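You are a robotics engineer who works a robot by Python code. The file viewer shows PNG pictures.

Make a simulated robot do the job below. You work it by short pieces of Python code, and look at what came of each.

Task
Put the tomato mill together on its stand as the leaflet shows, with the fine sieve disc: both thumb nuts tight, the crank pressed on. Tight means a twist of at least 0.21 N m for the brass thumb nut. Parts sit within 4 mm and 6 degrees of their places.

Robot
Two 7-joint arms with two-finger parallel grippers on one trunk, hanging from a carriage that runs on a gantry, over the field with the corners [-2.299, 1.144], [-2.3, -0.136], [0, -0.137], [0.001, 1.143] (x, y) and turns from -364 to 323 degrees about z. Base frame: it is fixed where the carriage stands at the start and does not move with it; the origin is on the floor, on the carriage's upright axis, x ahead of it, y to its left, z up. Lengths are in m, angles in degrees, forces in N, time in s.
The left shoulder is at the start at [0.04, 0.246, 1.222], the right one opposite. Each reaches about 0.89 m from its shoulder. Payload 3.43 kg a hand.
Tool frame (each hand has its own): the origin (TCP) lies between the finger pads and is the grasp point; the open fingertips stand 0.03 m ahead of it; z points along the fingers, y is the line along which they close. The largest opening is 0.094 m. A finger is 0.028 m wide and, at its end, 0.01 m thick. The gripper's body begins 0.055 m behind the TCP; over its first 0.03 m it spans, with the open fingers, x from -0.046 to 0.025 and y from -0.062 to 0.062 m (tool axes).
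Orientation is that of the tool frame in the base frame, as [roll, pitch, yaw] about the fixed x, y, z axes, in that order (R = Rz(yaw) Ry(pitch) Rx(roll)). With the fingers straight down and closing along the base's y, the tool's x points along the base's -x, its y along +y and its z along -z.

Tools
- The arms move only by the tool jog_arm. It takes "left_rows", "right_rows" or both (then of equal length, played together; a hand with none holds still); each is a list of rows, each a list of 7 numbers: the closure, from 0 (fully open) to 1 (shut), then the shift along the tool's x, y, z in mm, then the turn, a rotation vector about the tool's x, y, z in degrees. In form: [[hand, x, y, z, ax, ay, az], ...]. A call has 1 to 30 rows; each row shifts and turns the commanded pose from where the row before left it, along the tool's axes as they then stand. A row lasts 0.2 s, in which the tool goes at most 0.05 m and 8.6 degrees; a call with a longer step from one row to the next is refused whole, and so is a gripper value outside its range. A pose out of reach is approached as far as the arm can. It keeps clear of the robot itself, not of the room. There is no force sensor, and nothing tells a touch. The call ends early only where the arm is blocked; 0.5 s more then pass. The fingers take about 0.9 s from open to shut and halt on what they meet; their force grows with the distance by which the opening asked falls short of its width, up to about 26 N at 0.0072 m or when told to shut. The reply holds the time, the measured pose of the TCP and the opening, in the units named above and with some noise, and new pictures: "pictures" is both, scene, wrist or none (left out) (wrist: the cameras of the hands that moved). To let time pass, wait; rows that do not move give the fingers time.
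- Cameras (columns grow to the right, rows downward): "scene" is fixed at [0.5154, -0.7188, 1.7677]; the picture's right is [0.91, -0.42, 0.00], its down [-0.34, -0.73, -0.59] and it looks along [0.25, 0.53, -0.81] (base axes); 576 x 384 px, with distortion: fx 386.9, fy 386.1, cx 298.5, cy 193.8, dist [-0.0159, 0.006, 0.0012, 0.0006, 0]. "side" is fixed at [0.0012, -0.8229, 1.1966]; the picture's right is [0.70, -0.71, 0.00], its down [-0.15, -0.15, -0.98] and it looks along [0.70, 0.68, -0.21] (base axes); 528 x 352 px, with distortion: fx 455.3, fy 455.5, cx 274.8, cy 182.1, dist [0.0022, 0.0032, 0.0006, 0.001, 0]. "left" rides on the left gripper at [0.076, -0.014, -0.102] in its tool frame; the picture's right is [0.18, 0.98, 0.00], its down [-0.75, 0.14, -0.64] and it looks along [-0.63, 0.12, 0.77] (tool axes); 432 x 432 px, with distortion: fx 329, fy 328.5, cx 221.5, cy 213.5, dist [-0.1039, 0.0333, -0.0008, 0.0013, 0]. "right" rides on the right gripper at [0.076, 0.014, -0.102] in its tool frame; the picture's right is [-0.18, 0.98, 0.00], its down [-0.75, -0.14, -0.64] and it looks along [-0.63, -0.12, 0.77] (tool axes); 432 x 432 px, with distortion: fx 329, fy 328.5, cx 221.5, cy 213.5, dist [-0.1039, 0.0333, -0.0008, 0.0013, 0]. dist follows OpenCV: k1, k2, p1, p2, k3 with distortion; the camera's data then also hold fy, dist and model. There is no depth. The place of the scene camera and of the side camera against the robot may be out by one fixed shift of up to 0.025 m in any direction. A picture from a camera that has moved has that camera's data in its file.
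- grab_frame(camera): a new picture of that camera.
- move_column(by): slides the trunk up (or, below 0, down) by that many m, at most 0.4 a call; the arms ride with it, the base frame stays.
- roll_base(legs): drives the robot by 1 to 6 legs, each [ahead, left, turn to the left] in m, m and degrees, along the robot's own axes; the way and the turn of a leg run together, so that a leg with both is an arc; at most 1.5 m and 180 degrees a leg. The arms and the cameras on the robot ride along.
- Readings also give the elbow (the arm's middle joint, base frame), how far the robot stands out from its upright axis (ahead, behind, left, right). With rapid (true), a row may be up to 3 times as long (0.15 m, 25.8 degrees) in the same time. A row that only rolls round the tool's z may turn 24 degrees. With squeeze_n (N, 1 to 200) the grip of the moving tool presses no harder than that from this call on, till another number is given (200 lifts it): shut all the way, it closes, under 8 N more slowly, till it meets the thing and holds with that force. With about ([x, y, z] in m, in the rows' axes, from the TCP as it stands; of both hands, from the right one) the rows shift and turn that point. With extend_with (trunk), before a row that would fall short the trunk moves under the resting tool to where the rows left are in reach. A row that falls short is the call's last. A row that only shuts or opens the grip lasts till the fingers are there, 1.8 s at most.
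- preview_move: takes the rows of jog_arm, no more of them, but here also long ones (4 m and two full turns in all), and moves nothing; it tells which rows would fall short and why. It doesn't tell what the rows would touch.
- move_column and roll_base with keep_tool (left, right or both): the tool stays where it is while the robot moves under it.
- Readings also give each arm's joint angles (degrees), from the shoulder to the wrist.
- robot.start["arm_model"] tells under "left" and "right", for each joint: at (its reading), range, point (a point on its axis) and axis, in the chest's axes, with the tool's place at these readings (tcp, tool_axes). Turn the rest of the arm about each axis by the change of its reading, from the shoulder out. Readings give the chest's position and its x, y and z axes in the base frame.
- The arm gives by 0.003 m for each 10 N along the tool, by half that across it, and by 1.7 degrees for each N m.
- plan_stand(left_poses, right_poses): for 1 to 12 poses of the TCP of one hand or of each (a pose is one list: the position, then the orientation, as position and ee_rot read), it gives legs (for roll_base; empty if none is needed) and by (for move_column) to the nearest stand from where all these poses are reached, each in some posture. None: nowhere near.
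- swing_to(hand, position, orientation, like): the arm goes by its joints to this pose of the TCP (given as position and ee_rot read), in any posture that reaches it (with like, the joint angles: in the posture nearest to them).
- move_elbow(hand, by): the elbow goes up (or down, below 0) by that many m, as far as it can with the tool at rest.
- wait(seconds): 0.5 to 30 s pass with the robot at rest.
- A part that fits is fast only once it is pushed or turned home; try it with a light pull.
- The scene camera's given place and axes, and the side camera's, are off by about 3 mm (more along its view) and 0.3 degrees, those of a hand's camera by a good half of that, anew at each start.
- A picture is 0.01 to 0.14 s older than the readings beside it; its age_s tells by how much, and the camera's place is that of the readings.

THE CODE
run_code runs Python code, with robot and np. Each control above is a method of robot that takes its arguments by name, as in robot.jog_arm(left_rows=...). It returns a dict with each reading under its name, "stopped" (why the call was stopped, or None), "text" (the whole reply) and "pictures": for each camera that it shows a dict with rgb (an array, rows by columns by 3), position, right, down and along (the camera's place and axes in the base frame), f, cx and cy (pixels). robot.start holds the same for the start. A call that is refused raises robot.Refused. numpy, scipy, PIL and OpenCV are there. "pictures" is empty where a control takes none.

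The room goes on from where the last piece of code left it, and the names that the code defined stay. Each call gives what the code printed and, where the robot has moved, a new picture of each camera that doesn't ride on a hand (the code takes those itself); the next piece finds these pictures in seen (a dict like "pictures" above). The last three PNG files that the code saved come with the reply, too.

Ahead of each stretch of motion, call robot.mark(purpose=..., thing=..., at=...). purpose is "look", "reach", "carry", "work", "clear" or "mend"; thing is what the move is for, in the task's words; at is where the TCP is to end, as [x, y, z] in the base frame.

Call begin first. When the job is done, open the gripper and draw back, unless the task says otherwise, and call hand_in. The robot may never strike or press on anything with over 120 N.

Request:
begin()

```text
The code runs in /workdir/runs/start0.
t: 0.0
left_position: [0.5705, 0.0321, 1.1662]
left_ee_rot: [180.0, 0.0, -180.0]
left_opening: 0.0939
left_joint angles: [126.2, -3.8, -121.9, 57.7, -83.7, 48.0, 143.6]
left_elbow: [0.3211, 0.1957, 1.4071]
right_position: [0.4846, -0.421, 1.2056]
right_ee_rot: [-180.0, 0.0, -179.9]
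right_opening: 0.094
right_joint angles: [-24.8, 143.1, 24.7, 88.0, -79.2, 46.9, 116.3]
right_elbow: [0.1814, -0.437, 1.4625]
trunk travel left (down, up): [-0.375, 0.406]
robot x, y, heading: [-0.0004, 0.0015, -0.1]
stands out: [0.625, 0.094, 0.311, 0.52]
chest position: [-0.0003, -0.001, 1.2226]
chest axes: [[1.0, 0.0, 0.0], [0.0, 1.0, 0.0], [0.0, 0.0, 1.0]]
at 0 s; pictures: scene, side
```

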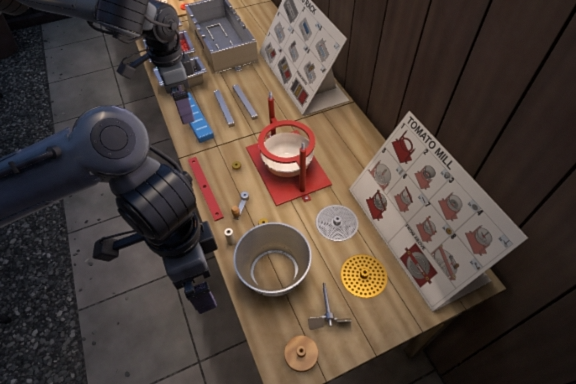

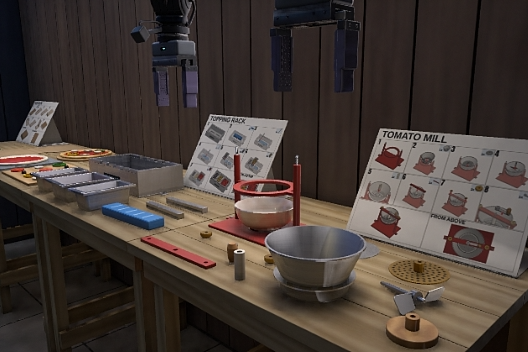

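```python
from PIL import Image
import cv2, os, json
print(robot.start.keys())
for k,v in robot.start.items():
    if k!='pictures': print(k, v)
for k,v in robot.start['pictures'].items():
    print(k,{a:(b if a!='rgb' else b.shape) for a,b in v.items()})
def up(rgb,name,box=None,s=3):
    im=Image.fromarray(rgb)
    if box: im=im.crop(box)
    im=im.resize((int(im.width*s),int(im.height*s)),Image.LANCZOS); im.save(name)
r=robot.grab_frame(camera='right'); print(r.keys()); print(r['text'])
pr=r['pictures']['right']
l=robot.grab_frame(camera='left'); pl=l['pictures']['left']
print({a:(b if a!='rgb' else b.shape) for a,b in pr.items()})
up(pr['rgb'],'r.png',s=2); up(pl['rgb'],'l.png',s=2)
up(robot.start['pictures']['scene']['rgb'],'sc.png',box=(170,80,540,384),s=4)
```

```text
dict_keys(['stopped', 'text', 't', 'left_position', 'left_ee_rot', 'left_opening', 'left_joint angles', 'left_elbow', 'right_position', 'right_ee_rot', 'right_opening', 'right_joint angles', 'right_elbow', 'trunk travel left (down, up)', 'robot x, y, heading', 'stands out', 'chest position', 'chest axes', 'pictures', 'arm_model'])
stopped None
text t: 0.0
left_position: [0.5705, 0.0321, 1.1662]
left_ee_rot: [180.0, 0.0, -180.0]
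left_opening: 0.0939
left_joint angles: [126.2, -3.8, -121.9, 57.7, -83.7, 48.0, 143.6]
left_elbow: [0.3211, 0.1957, 1.4071]
right_position: [0.4846, -0.421, 1.2056]
right_ee_rot: [-180.0, 0.0, -179.9]
right_opening: 0.094
right_joint angles: [-24.8, 143.1, 24.7, 88.0, -79.2, 46.9, 116.3]
right_elbow: [0.1814, -0.437, 1.4625]
trunk travel left (down, up): [-0.375, 0.406]
robot x, y, heading: [-0.0004, 0.0015, -0.1]
stands out: [0.625, 0.094, 0.311, 0.52]
chest position: [-0.0003, -0.001, 1.2226]
chest axes: [[1.0, 0.0, 0.0], [0.0, 1.0, 0.0], [0.0, 0.0, 1.0]]
t 0.0
left_position [0.5705, 0.0321, 1.1662]
left_ee_rot [180.0, 0.0, -180.0]
left_opening 0.0939
left_joint angles [126.2, -3.8, -121.9, 57.7, -83.7, 48.0, 143.6]
left_elbow [0.3211, 0.1957, 1.4071]
right_position [0.4846, -0.421, 1.2056]
right_ee_rot [-180.0, 0.0, -179.9]
right_opening 0.094
right_joint angles [-24.8, 143.1, 24.7, 88.0, -79.2, 46.9, 116.3]
right_elbow [0.1814, -0.437, 1.4625]
trunk travel left (down, up) [-0.375, 0.406]
robot x, y, heading [-0.0004, 0.0015, -0.1]
stands out [0.625, 0.094, 0.311, 0.52]
chest position [-0.0003, -0.001, 1.2226]
chest axes [[1.0, 0.0, 0.0], [0.0, 1.0, 0.0], [0.0, 0.0, 1.0]]
arm_model {'left': {'at': [126.16, -3.76, -121.87, 57.7, -83.65, 47.97, 143.6], 'range': [[-66.0, 170.0], [-23.0, 147.0], [-147.0, 147.0], [2.0, 144.0], [-84.0, 84.0], [-115.0, 115.0], [-172.0, 172.0]], 'point': [[0.04, 0.1732, 0.0], [0.04, 0.2462, 0.0], [0.1219, 0.2395, 0.0599], [0.3213, 0.1975, 0.1851], [0.5238, -0.0027, 0.1875], [0.5705, 0.0317, 0.1352], [0.5706, 0.0317, 0.0802]], 'axis': [[0.0, -1.0, 0.0], [-0.59, 0.0, 0.8074], [-0.8057, 0.0655, -0.5887], [0.529, 0.5269, -0.6653], [-0.5385, -0.3974, -0.743], [-0.5933, 0.805, -0.0005], [-0.0005, 0.0003, 1.0]], 'slides': [False, False, False, False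, False, False, False], 'tcp': [0.5706, 0.0316, -0.0548], 'tool_axes': [[-1.0, 0.0001, -0.0005], [0.0001, 1.0, -0.0003], [0.0005, -0.0003, -1.0]]}, 'right': {'at': [-24.82, 143.06, 24.71, 88.02, -79.16, 46.85, 116.3], 'range': [[-66.0, 170.0], [-23.0, 147.0], [-147.0, 147.0], [2.0, 144.0], [-84.0, 84.0], [-115.0, 115.0], [-172.0, 172.0]], 'point': [[0.04, -0.1732, 0.0], [0.04, -0.2462, 0.0], [0.0741, -0.3073, 0.0738], [0.1827, -0.4394, 0.241], [0.4586, -0.3699, 0.2276], [0.4839, -0.421, 0.1742], [0.484, -0.421, 0.1192]], 'axis': [[0.0, -1.0, 0.0], [-0.9077, 0.0, 0.4197], [0.3355, -0.601, 0.7254], [-0.1502, 0.7261, 0.671], [0.3031, -0.6122, 0.7303], [0.896, 0.4441, 0.0004], [0.0008, -0.0008, -1.0]], 'slides': [False, False, False, False, False, False, False], 'tcp': [0.4841, -0.4212, -0.0158], 'tool_axes': [[-1.0, -0.0012, -0.0008], [-0.0012, 1.0, -0.0008], [0.0008, -0.0008, -1.0]]}}
scene {'position': array([ 0.5154, -0.7188,  1.7677]), 'right': array([ 0.9058, -0.4237,  0.    ]), 'down': array([-0.3437, -0.7346, -0.5851]), 'along': array([ 0.2479,  0.5299, -0.811 ]), 'f': 386.9, 'cx': 298.5, 'cy': 193.8, 'fy': 386.1, 'dist': array([-0.0159,  0.006 ,  0.0012,  0.0006,  0.    ]), 'model': 'radial', 'age_s': 0.111, 'rgb': (384, 576, 3)}
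right {'position': array([ 0.4085, -0.407 ,  1.3085]), 'right': array([ 1.829e-01,  9.831e-01, -3.000e-04]), 'down': array([ 0.7533, -0.14  ,  0.6426]), 'along': array([ 0.6317, -0.1177, -0.7663]), 'f': 329.0, 'cx': 221.5, 'cy': 213.5, 'fy': 328.5, 'dist': array([-0.1039,  0.0333, -0.0008,  0.0013,  0.    ]), 'model': 'radial', 'age_s': 0.026, 'rgb': (432, 432, 3)}
left {'position': array([0.4947, 0.0177, 1.2699]), 'right': array([-1.829e-01,  9.831e-01, -1.000e-04]), 'down': array([0.7533, 0.1402, 0.6425]), 'along': array([ 0.6317,  0.1175, -0.7662]), 'f': 329.0, 'cx': 221.5, 'cy': 213.5, 'fy': 328.5, 'dist': array([-0.1039,  0.0333, -0.0008,  0.0013,  0.    ]), 'model': 'radial', 'age_s': 0.047, 'rgb': (432, 432, 3)}
side {'position': array([ 0.0012, -0.8229,  1.1966]), 'right': array([ 0.6994, -0.7148,  0.    ]), 'down': array([-0.152 , -0.1487, -0.9771]), 'along': array([ 0.6984,  0.6834, -0.2127]), 'f': 455.3, 'cx': 274.8, 'cy': 182.1, 'fy': 455.5, 'dist': array([0.0022, 0.0032, 0.0006, 0.001 , 0.    ]), 'model': 'radial', 'age_s': 0.099, 'rgb': (352, 528, 3)}
dict_keys(['stopped', 'text', 'taken', 'pictures'])
taken
{'position': array([ 0.4085, -0.407 ,  1.3085]), 'right': array([ 1.829e-01,  9.831e-01, -3.000e-04]), 'down': array([ 0.7533, -0.14  ,  0.6426]), 'along': array([ 0.6317, -0.1177, -0.7663]), 'f': 329.0, 'cx': 221.5, 'cy': 213.5, 'fy': 328.5, 'dist': array([-0.1039,  0.0333, -0.0008,  0.0013,  0.    ]), 'model': 'radial', 'age_s': 0.026, 'rgb': (432, 432, 3)}
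at 0 s; pictures: r.png, l.png, sc.png
```

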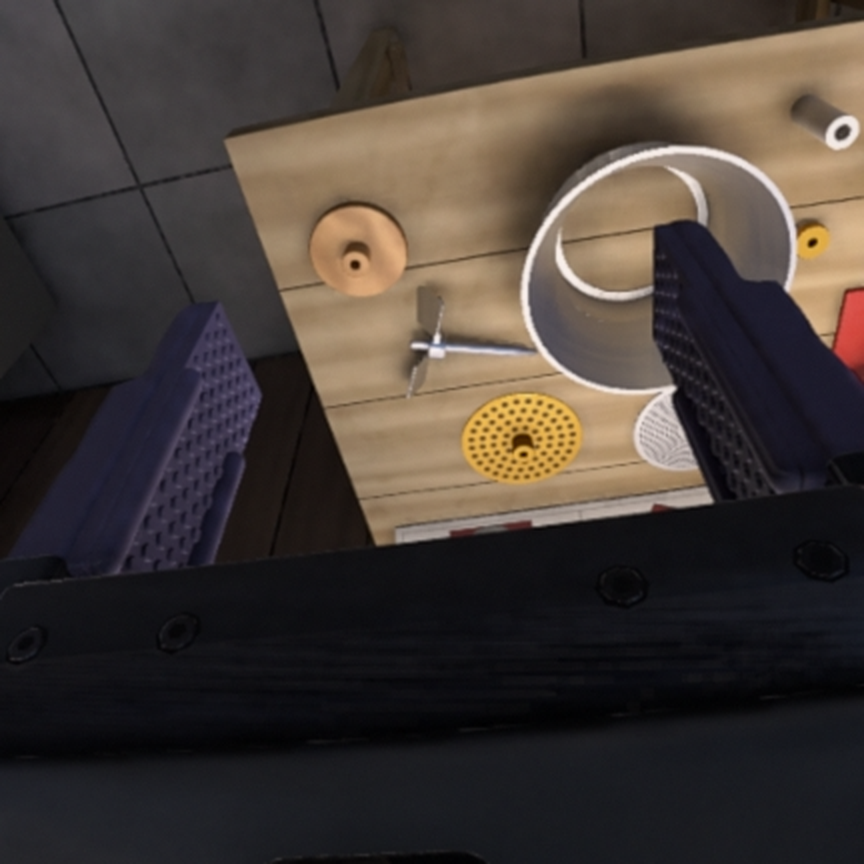

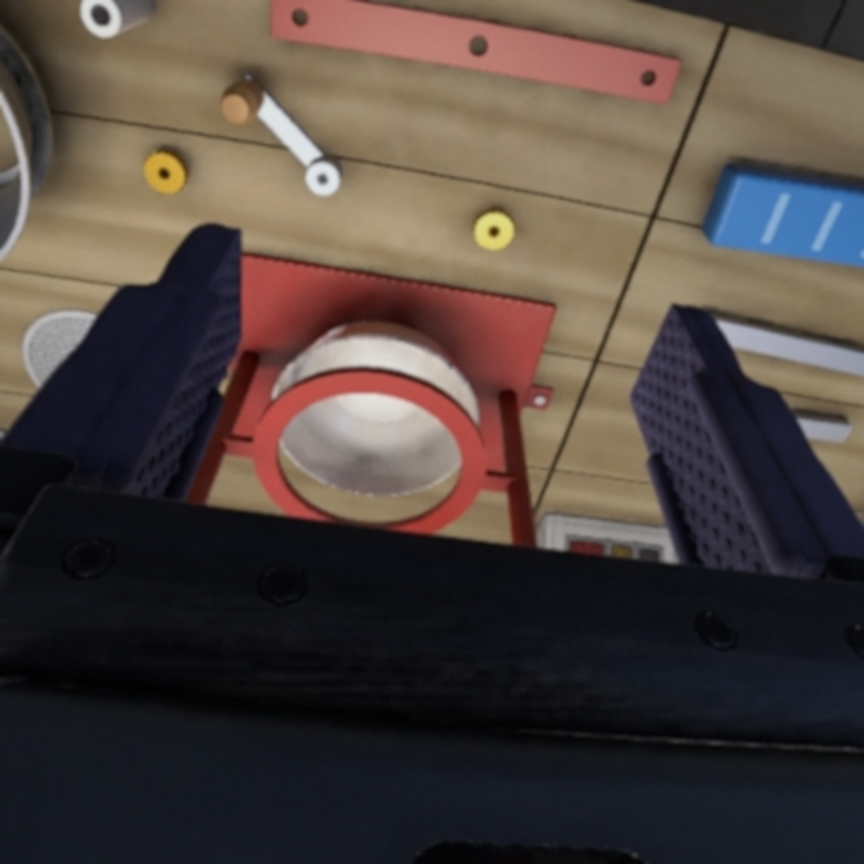

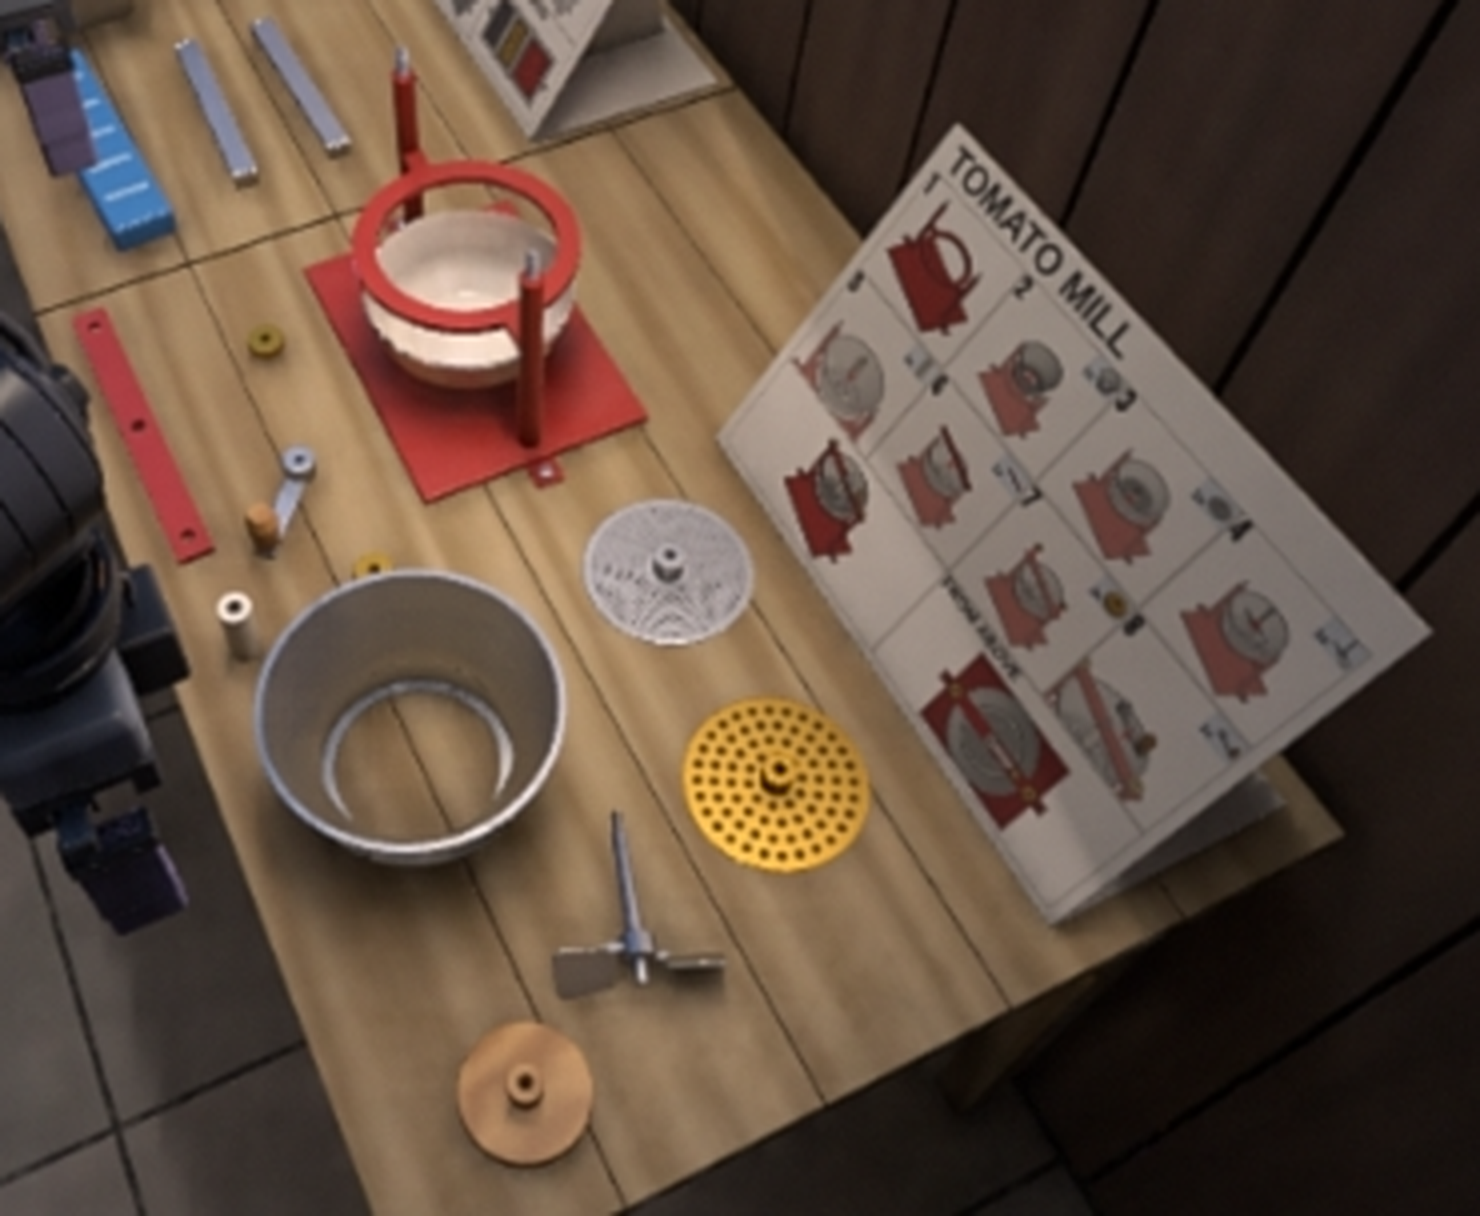

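```python
def avg(cam,n=8):
    ps=[robot.grab_frame(camera=cam)['pictures'][cam] for i in range(n)]
    p=dict(ps[-1]); p['rgb']=np.clip(np.mean([q['rgb'].astype(float) for q in ps],0),0,255).round().astype(np.uint8)
    p['f32']=np.mean([q['rgb'].astype(np.float32) for q in ps],0)
    return p
S0=avg('scene',12); D0=avg('side',12); R0=avg('right',6); L0=avg('left',6)
def rect(p,corners,W,H,name,gain=1.0):
    M=cv2.getPerspectiveTransform(np.float32(corners),np.float32([[0,0],[W,0],[W,H],[0,H]]))
    im=cv2.warpPerspective(p['f32'],M,(W,H),flags=cv2.INTER_LANCZOS4)
    im=np.clip(im*gain,0,255).astype(np.uint8)
    Image.fromarray(im).save(name)
rect(S0,[[170+957/4-.5,80+122/4-.5],[170+1433/4-.5,80+630/4-.5],[170+1057/4-.5,80+925/4-.5],[170+718/4-.5,80+440/4-.5]],1500,1100,'leaf1.png',1.4)
up(D0['rgb'],'side.png',box=(340,115,528,290),s=8)
up(D0['rgb'],'side2.png',box=(130,140,460,352),s=5)
```

```text
at 0 s; pictures: leaf1.png, side.png, side2.png
```

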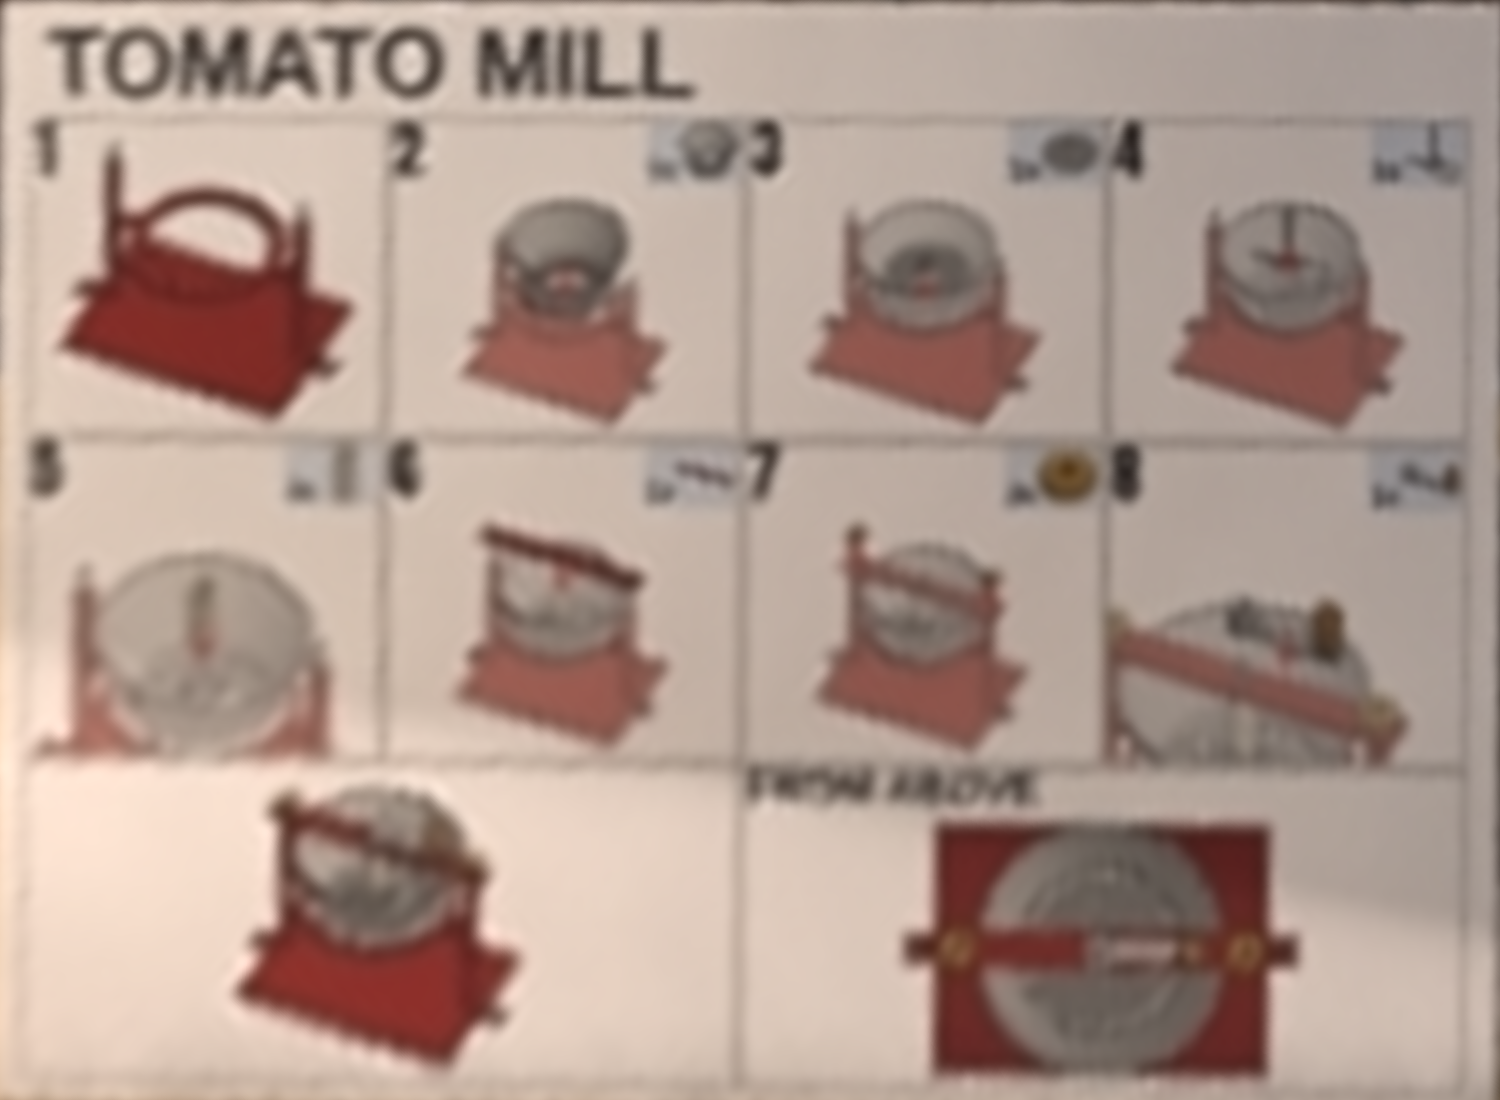

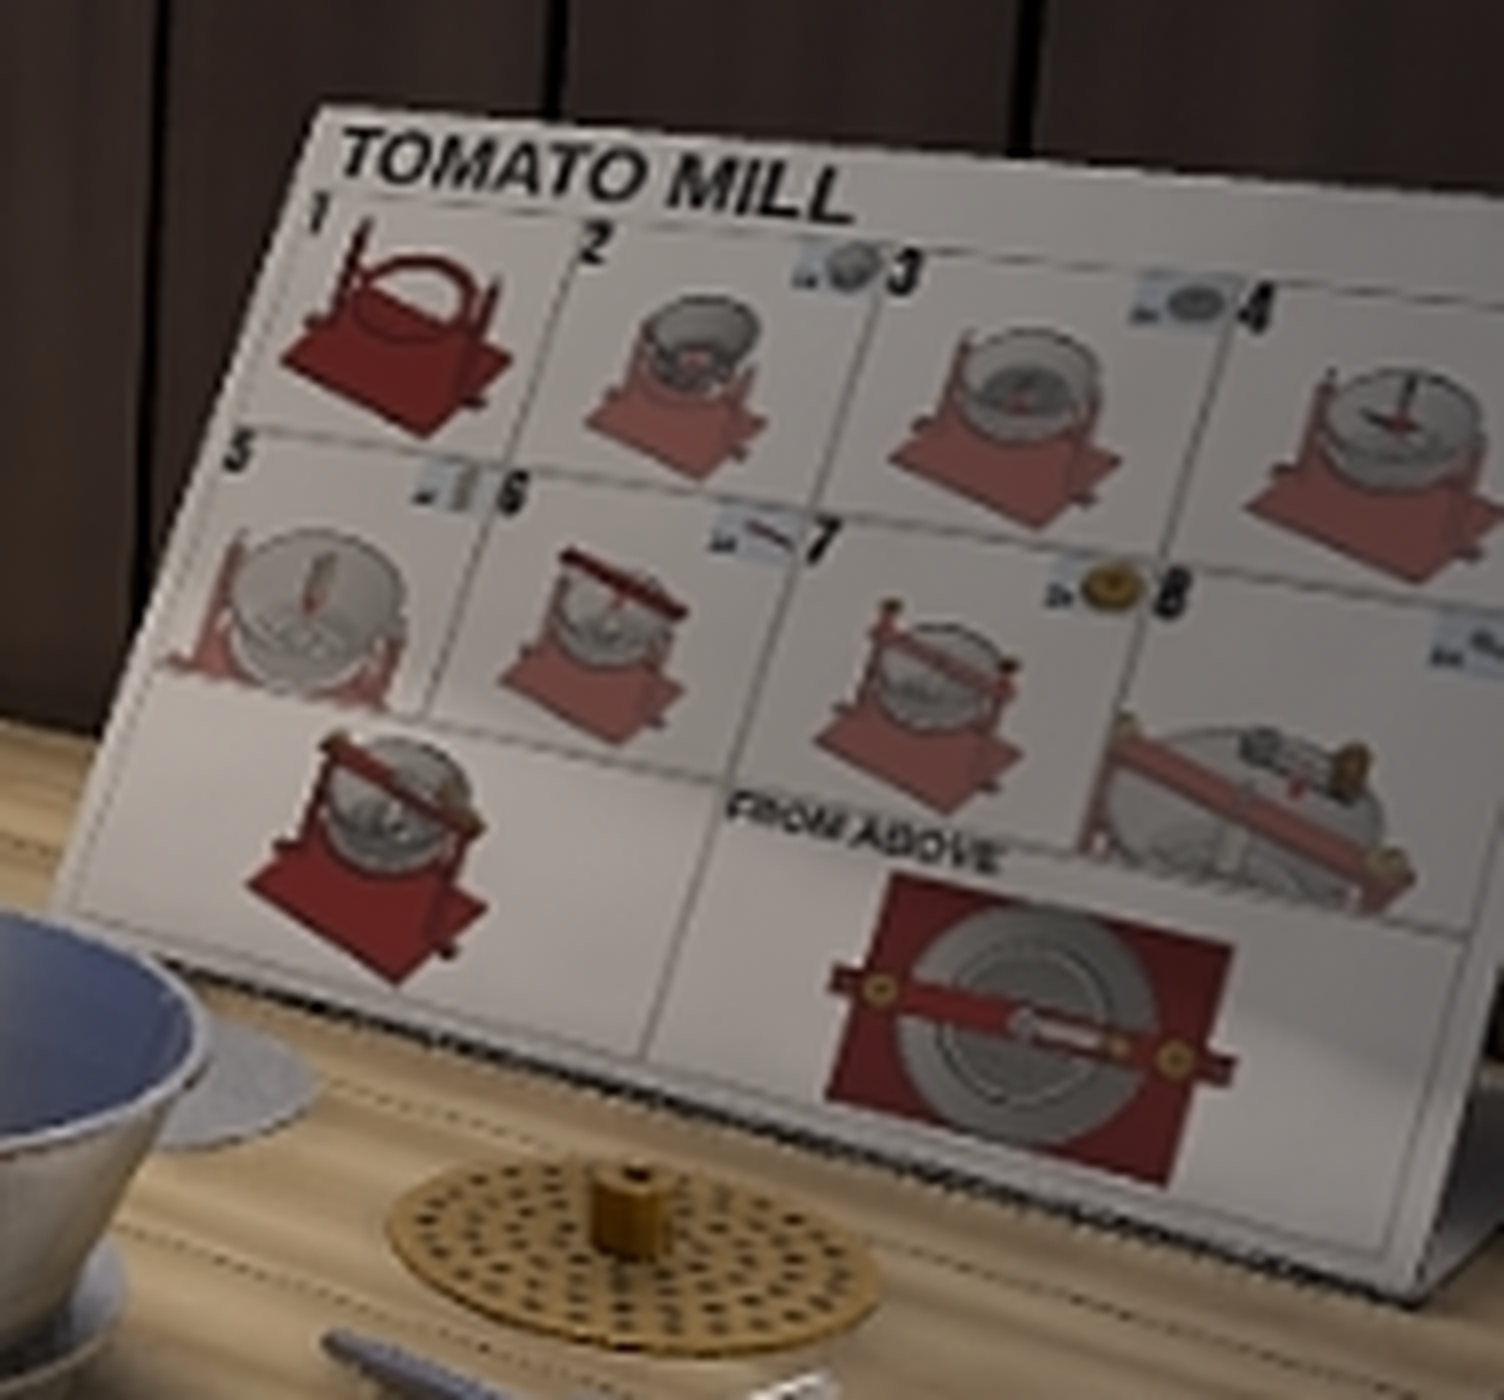

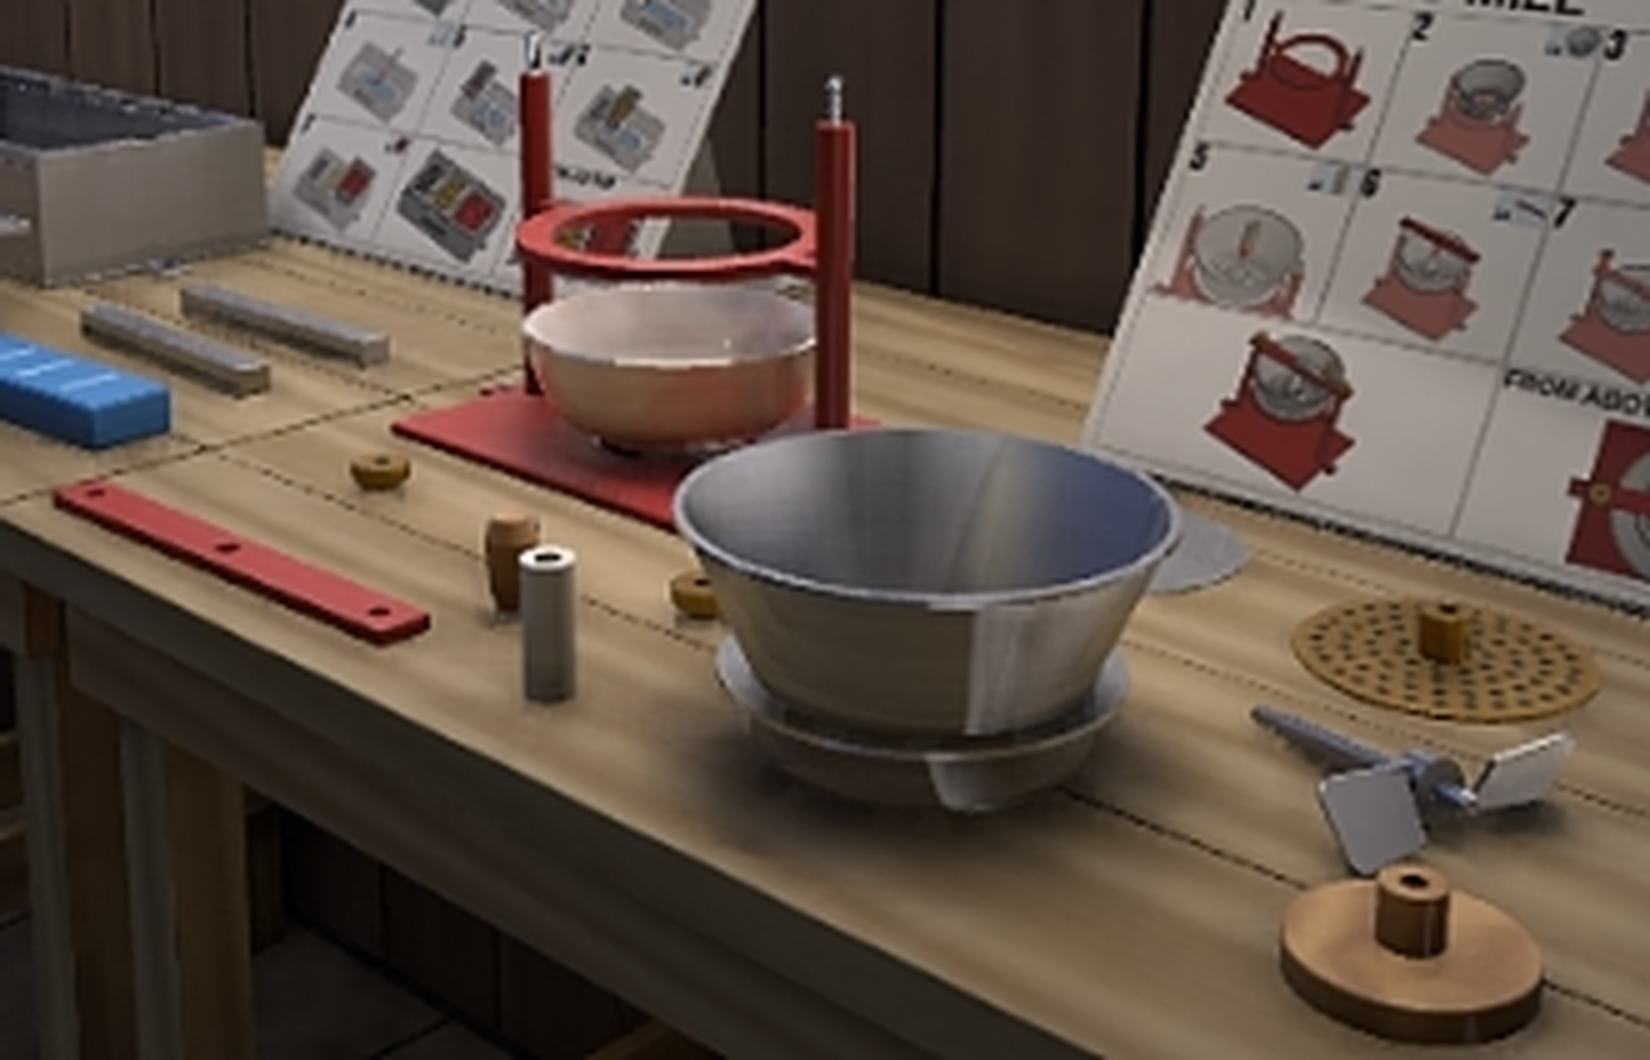

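```python
from scipy.spatial.transform import Rotation as Rot
from scipy.optimize import least_squares
from PIL import ImageDraw
np.set_printoptions(precision=4,suppress=True,linewidth=160)
def camR(p):
    R=np.array([p['right'],p['down'],p['along']],float)
    U,_,Vt=np.linalg.svd(R); return U@Vt
def proj(p,X):
    X=np.atleast_2d(np.array(X,float))
    c=(X-p['position'])@camR(p).T
    x=c[:,0]/c[:,2]; y=c[:,1]/c[:,2]
    k1,k2,p1,p2,k3=p['dist']; r2=x*x+y*y
    g=1+k1*r2+k2*r2**2+k3*r2**3
    xd=x*g+2*p1*x*y+p2*(r2+2*x*x); yd=y*g+p1*(r2+2*y*y)+2*p2*x*y
    return np.stack([p['f']*xd+p['cx'],p['fy']*yd+p['cy']],1)
def ray(p,uv):
    K=np.array([[p['f'],0,p['cx']],[0,p['fy'],p['cy']],[0,0,1]])
    xd=(uv[0]-p['cx'])/p['f']; yd=(uv[1]-p['cy'])/p['fy']
    k1,k2,p1,p2,k3=p['dist']; x,y=xd,yd
    for i in range(30):
        r2=x*x+y*y; g=1+k1*r2+k2*r2**2+k3*r2**3
        x,y=(xd-2*p1*x*y-p2*(r2+2*x*x))/g,(yd-p1*(r2+2*y*y)-2*p2*x*y)/g
    d=camR(p).T@np.array([x,y,1]); return d/np.linalg.norm(d)
def onz(p,uv,z):
    d=ray(p,uv); return p['position']+d*(z-p['position'][2])/d[2]
def tri(obs):
    A=np.zeros((3,3)); b=np.zeros(3)
    for p,uv in obs:
        d=ray(p,uv); M=np.eye(3)-np.outer(d,d); A+=M; b+=M@p['position']
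    X=np.linalg.solve(A,b)
    s=least_squares(lambda X:np.concatenate([proj(p,X)[0]-uv for p,uv in obs]),X)
    return s.x, s.fun
def zoom(p,box,s,name=None,pts=None,curves=None,gain=1.0,step=10,gamma=1.0):
    x0,y0,x1,y1=[int(v) for v in box]
    src=p['f32'] if 'f32' in p else p['rgb'].astype(np.float32)
    M=np.array([[s,0,-(x0-0.5)*s-0.5],[0,s,-(y0-0.5)*s-0.5]],float)
    im=cv2.warpAffine(src,M,(int((x1-x0)*s),int((y1-y0)*s)),flags=cv2.INTER_CUBIC)
    im=np.clip(im*gain,0,255); im=255*(im/255)**gamma
    im=Image.fromarray(im.astype(np.uint8)); d=ImageDraw.Draw(im)
    T=lambda u,v:((u-x0+0.5)*s-0.5,(v-y0+0.5)*s-0.5)
    for u in range((x0//step+1)*step,x1,step):
        a=T(u,y0)[0]; d.line([a,0,a,8],fill=(0,255,255)); d.text((a+2,8),str(u),fill=(0,255,255))
        for v in range((y0//step+1)*step,y1,step):
            b=T(u,v)[1]; d.point([(a,b),(a+1,b),(a,b+1),(a-1,b),(a,b-1)],fill=(0,255,255))
    for v in range((y0//step+1)*step,y1,step):
        b=T(x0,v)[1]; d.line([0,b,8,b],fill=(0,255,255)); d.text((10,b-5),str(v),fill=(0,255,255))
    if pts is not None:
        for u,v in pts:
            a,b=T(u,v); d.line([a-6,b,a+6,b],fill=(0,255,0)); d.line([a,b-6,a,b+6],fill=(0,255,0))
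    if curves is not None:
        for c in curves: d.line([T(u,v) for u,v in c],fill=(0,255,0))
    if name: im.save(name)
    return im
zoom(S0,(180,85,365,250),8,'a.png')
zoom(D0,(135,140,310,290),8,'b.png',gain=1.3)
zoom(L0,(20,0,350,280),4.5,'c.png')
```

```text
at 0 s; pictures: a.png, b.png, c.png
```

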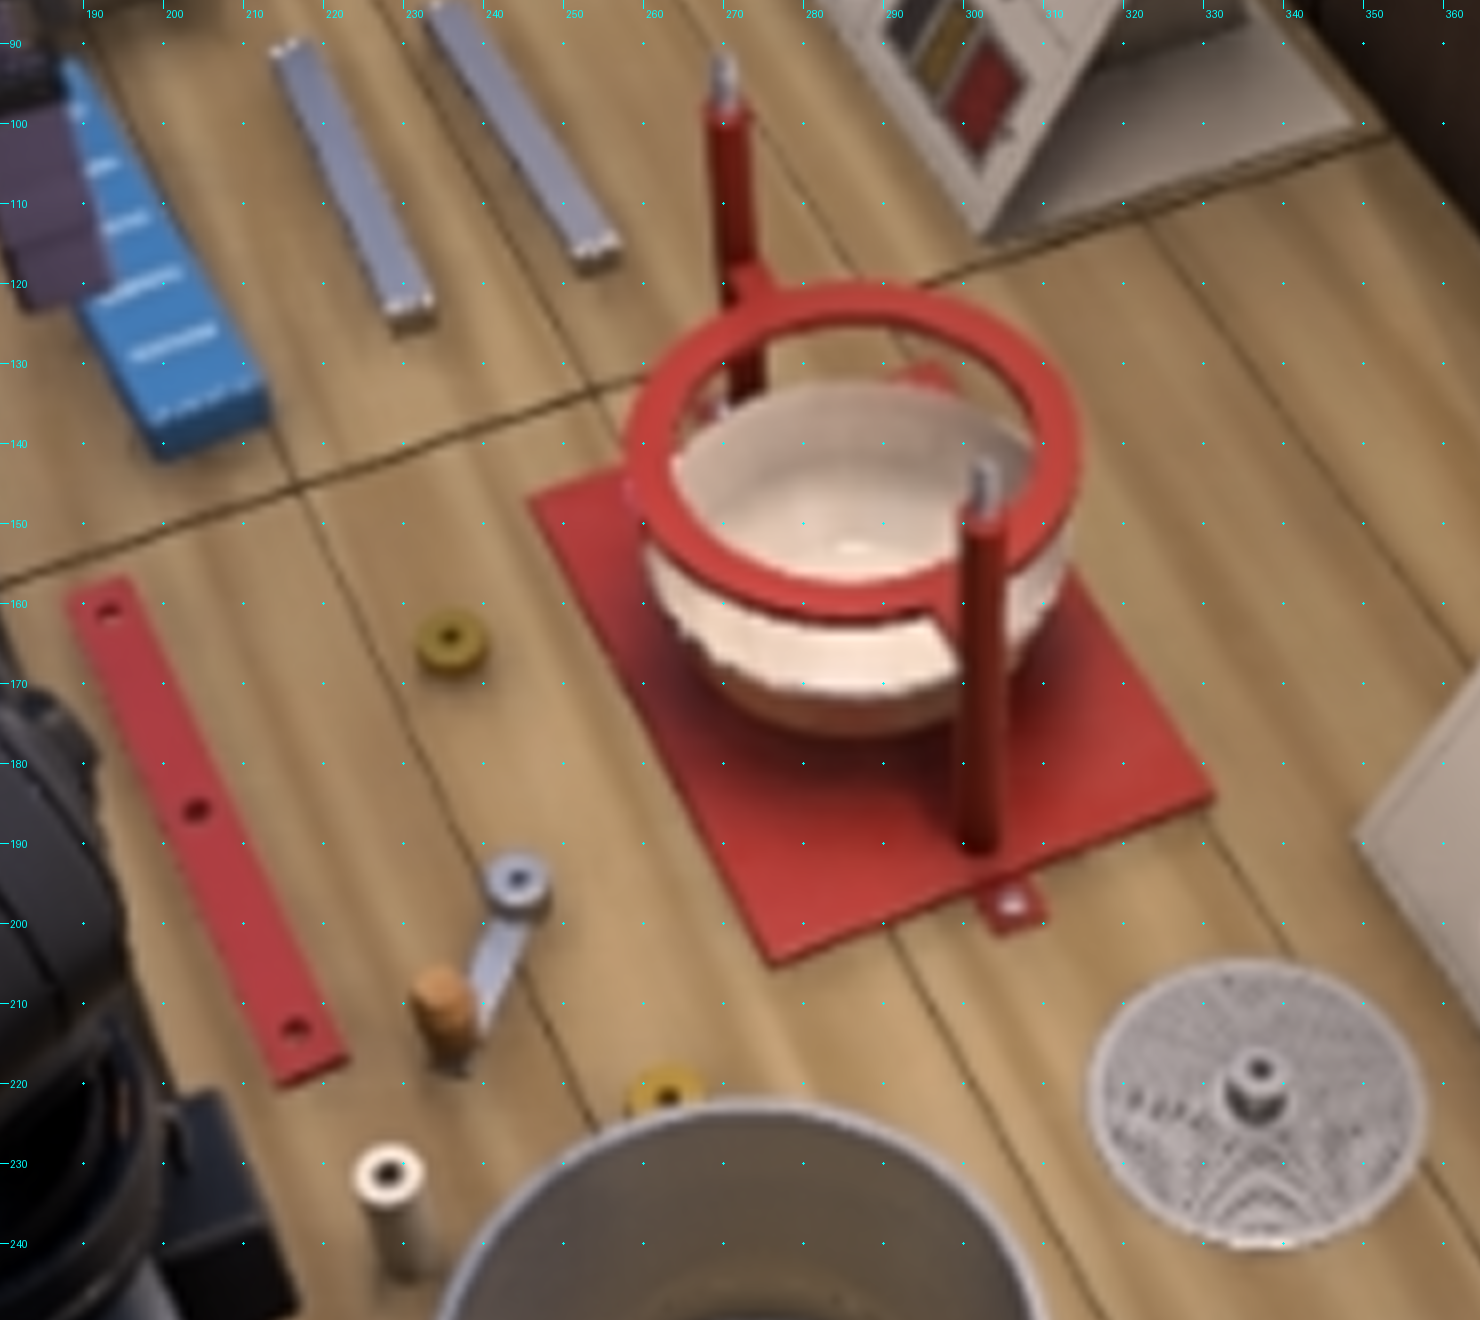

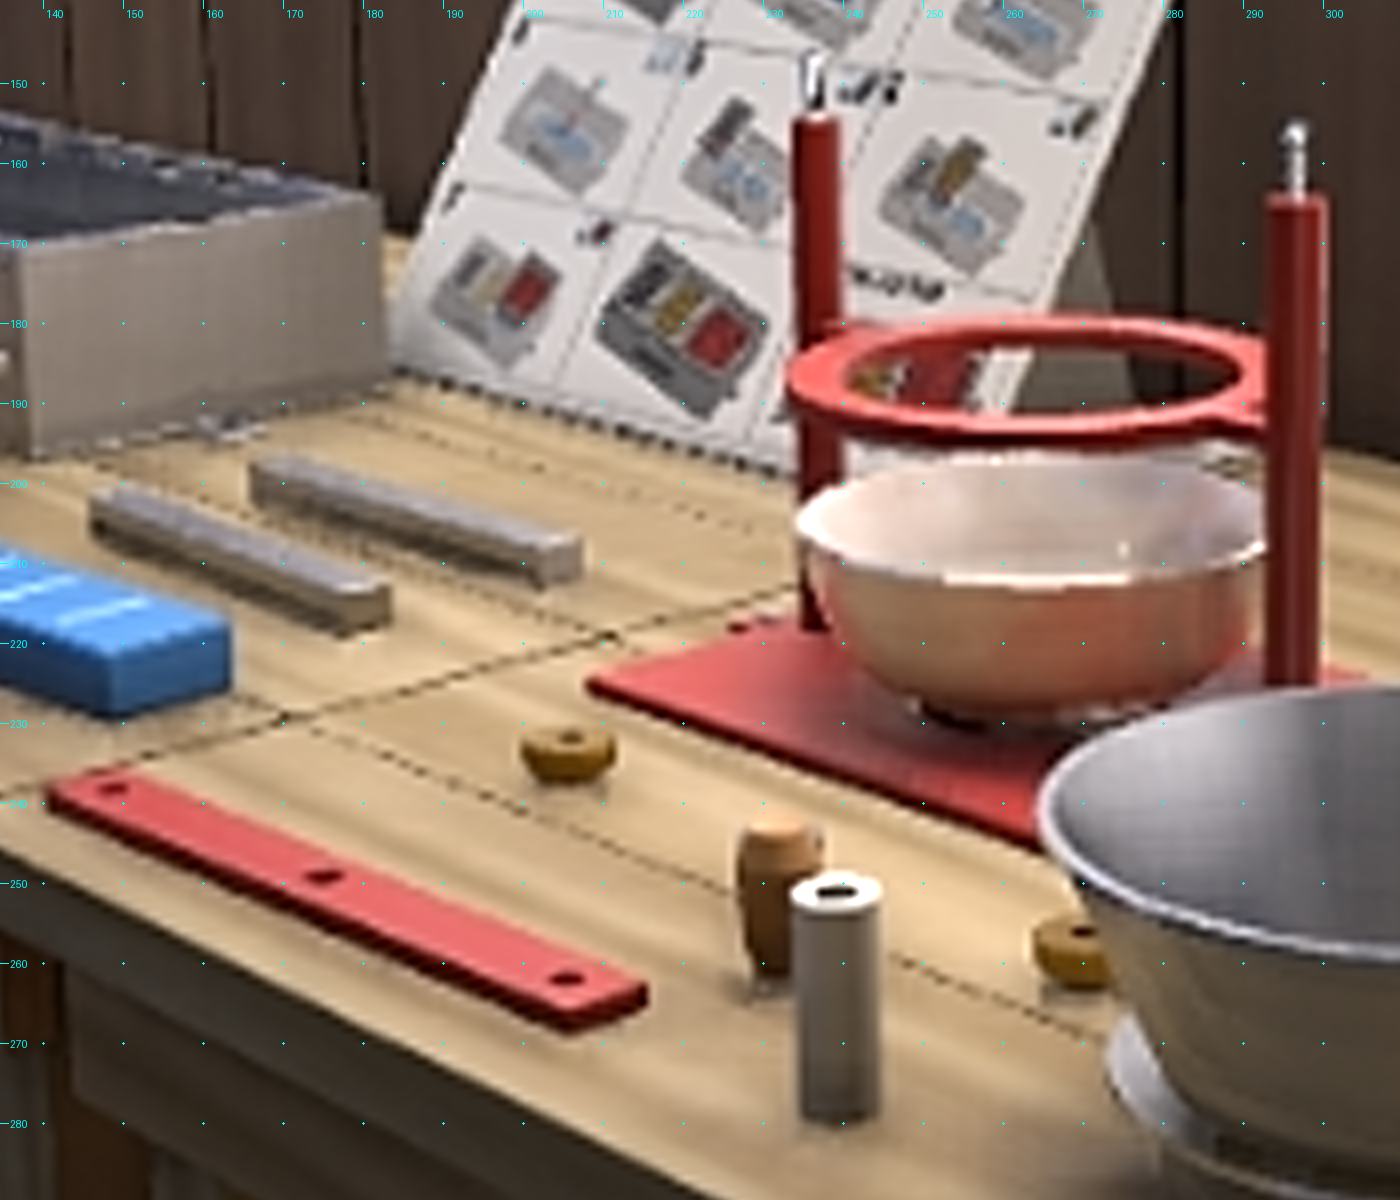

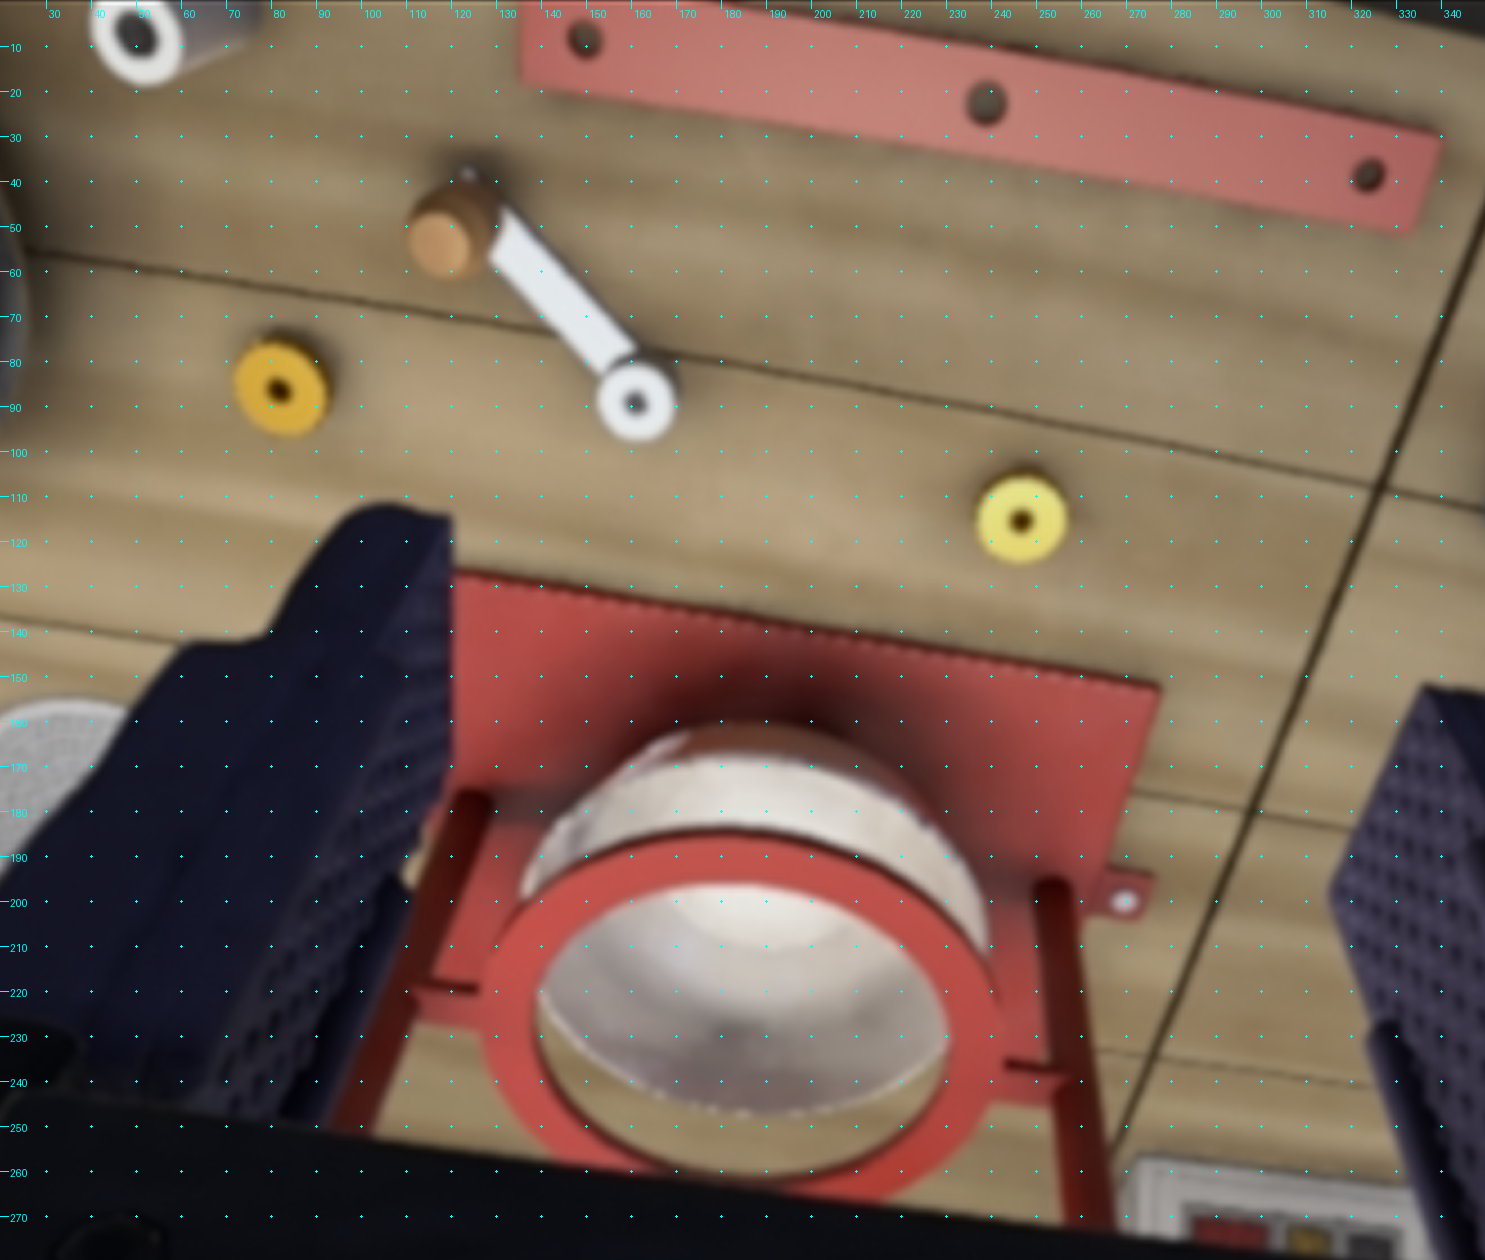

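```python
zoom(S0,(215,195,400,384),7,'a.png')
zoom(D0,(255,215,460,352),7,'b.png',gain=1.4)
zoom(R0,(100,30,432,260),4.5,'c.png')
```

```text
at 0 s; pictures: a.png, b.png, c.png
```

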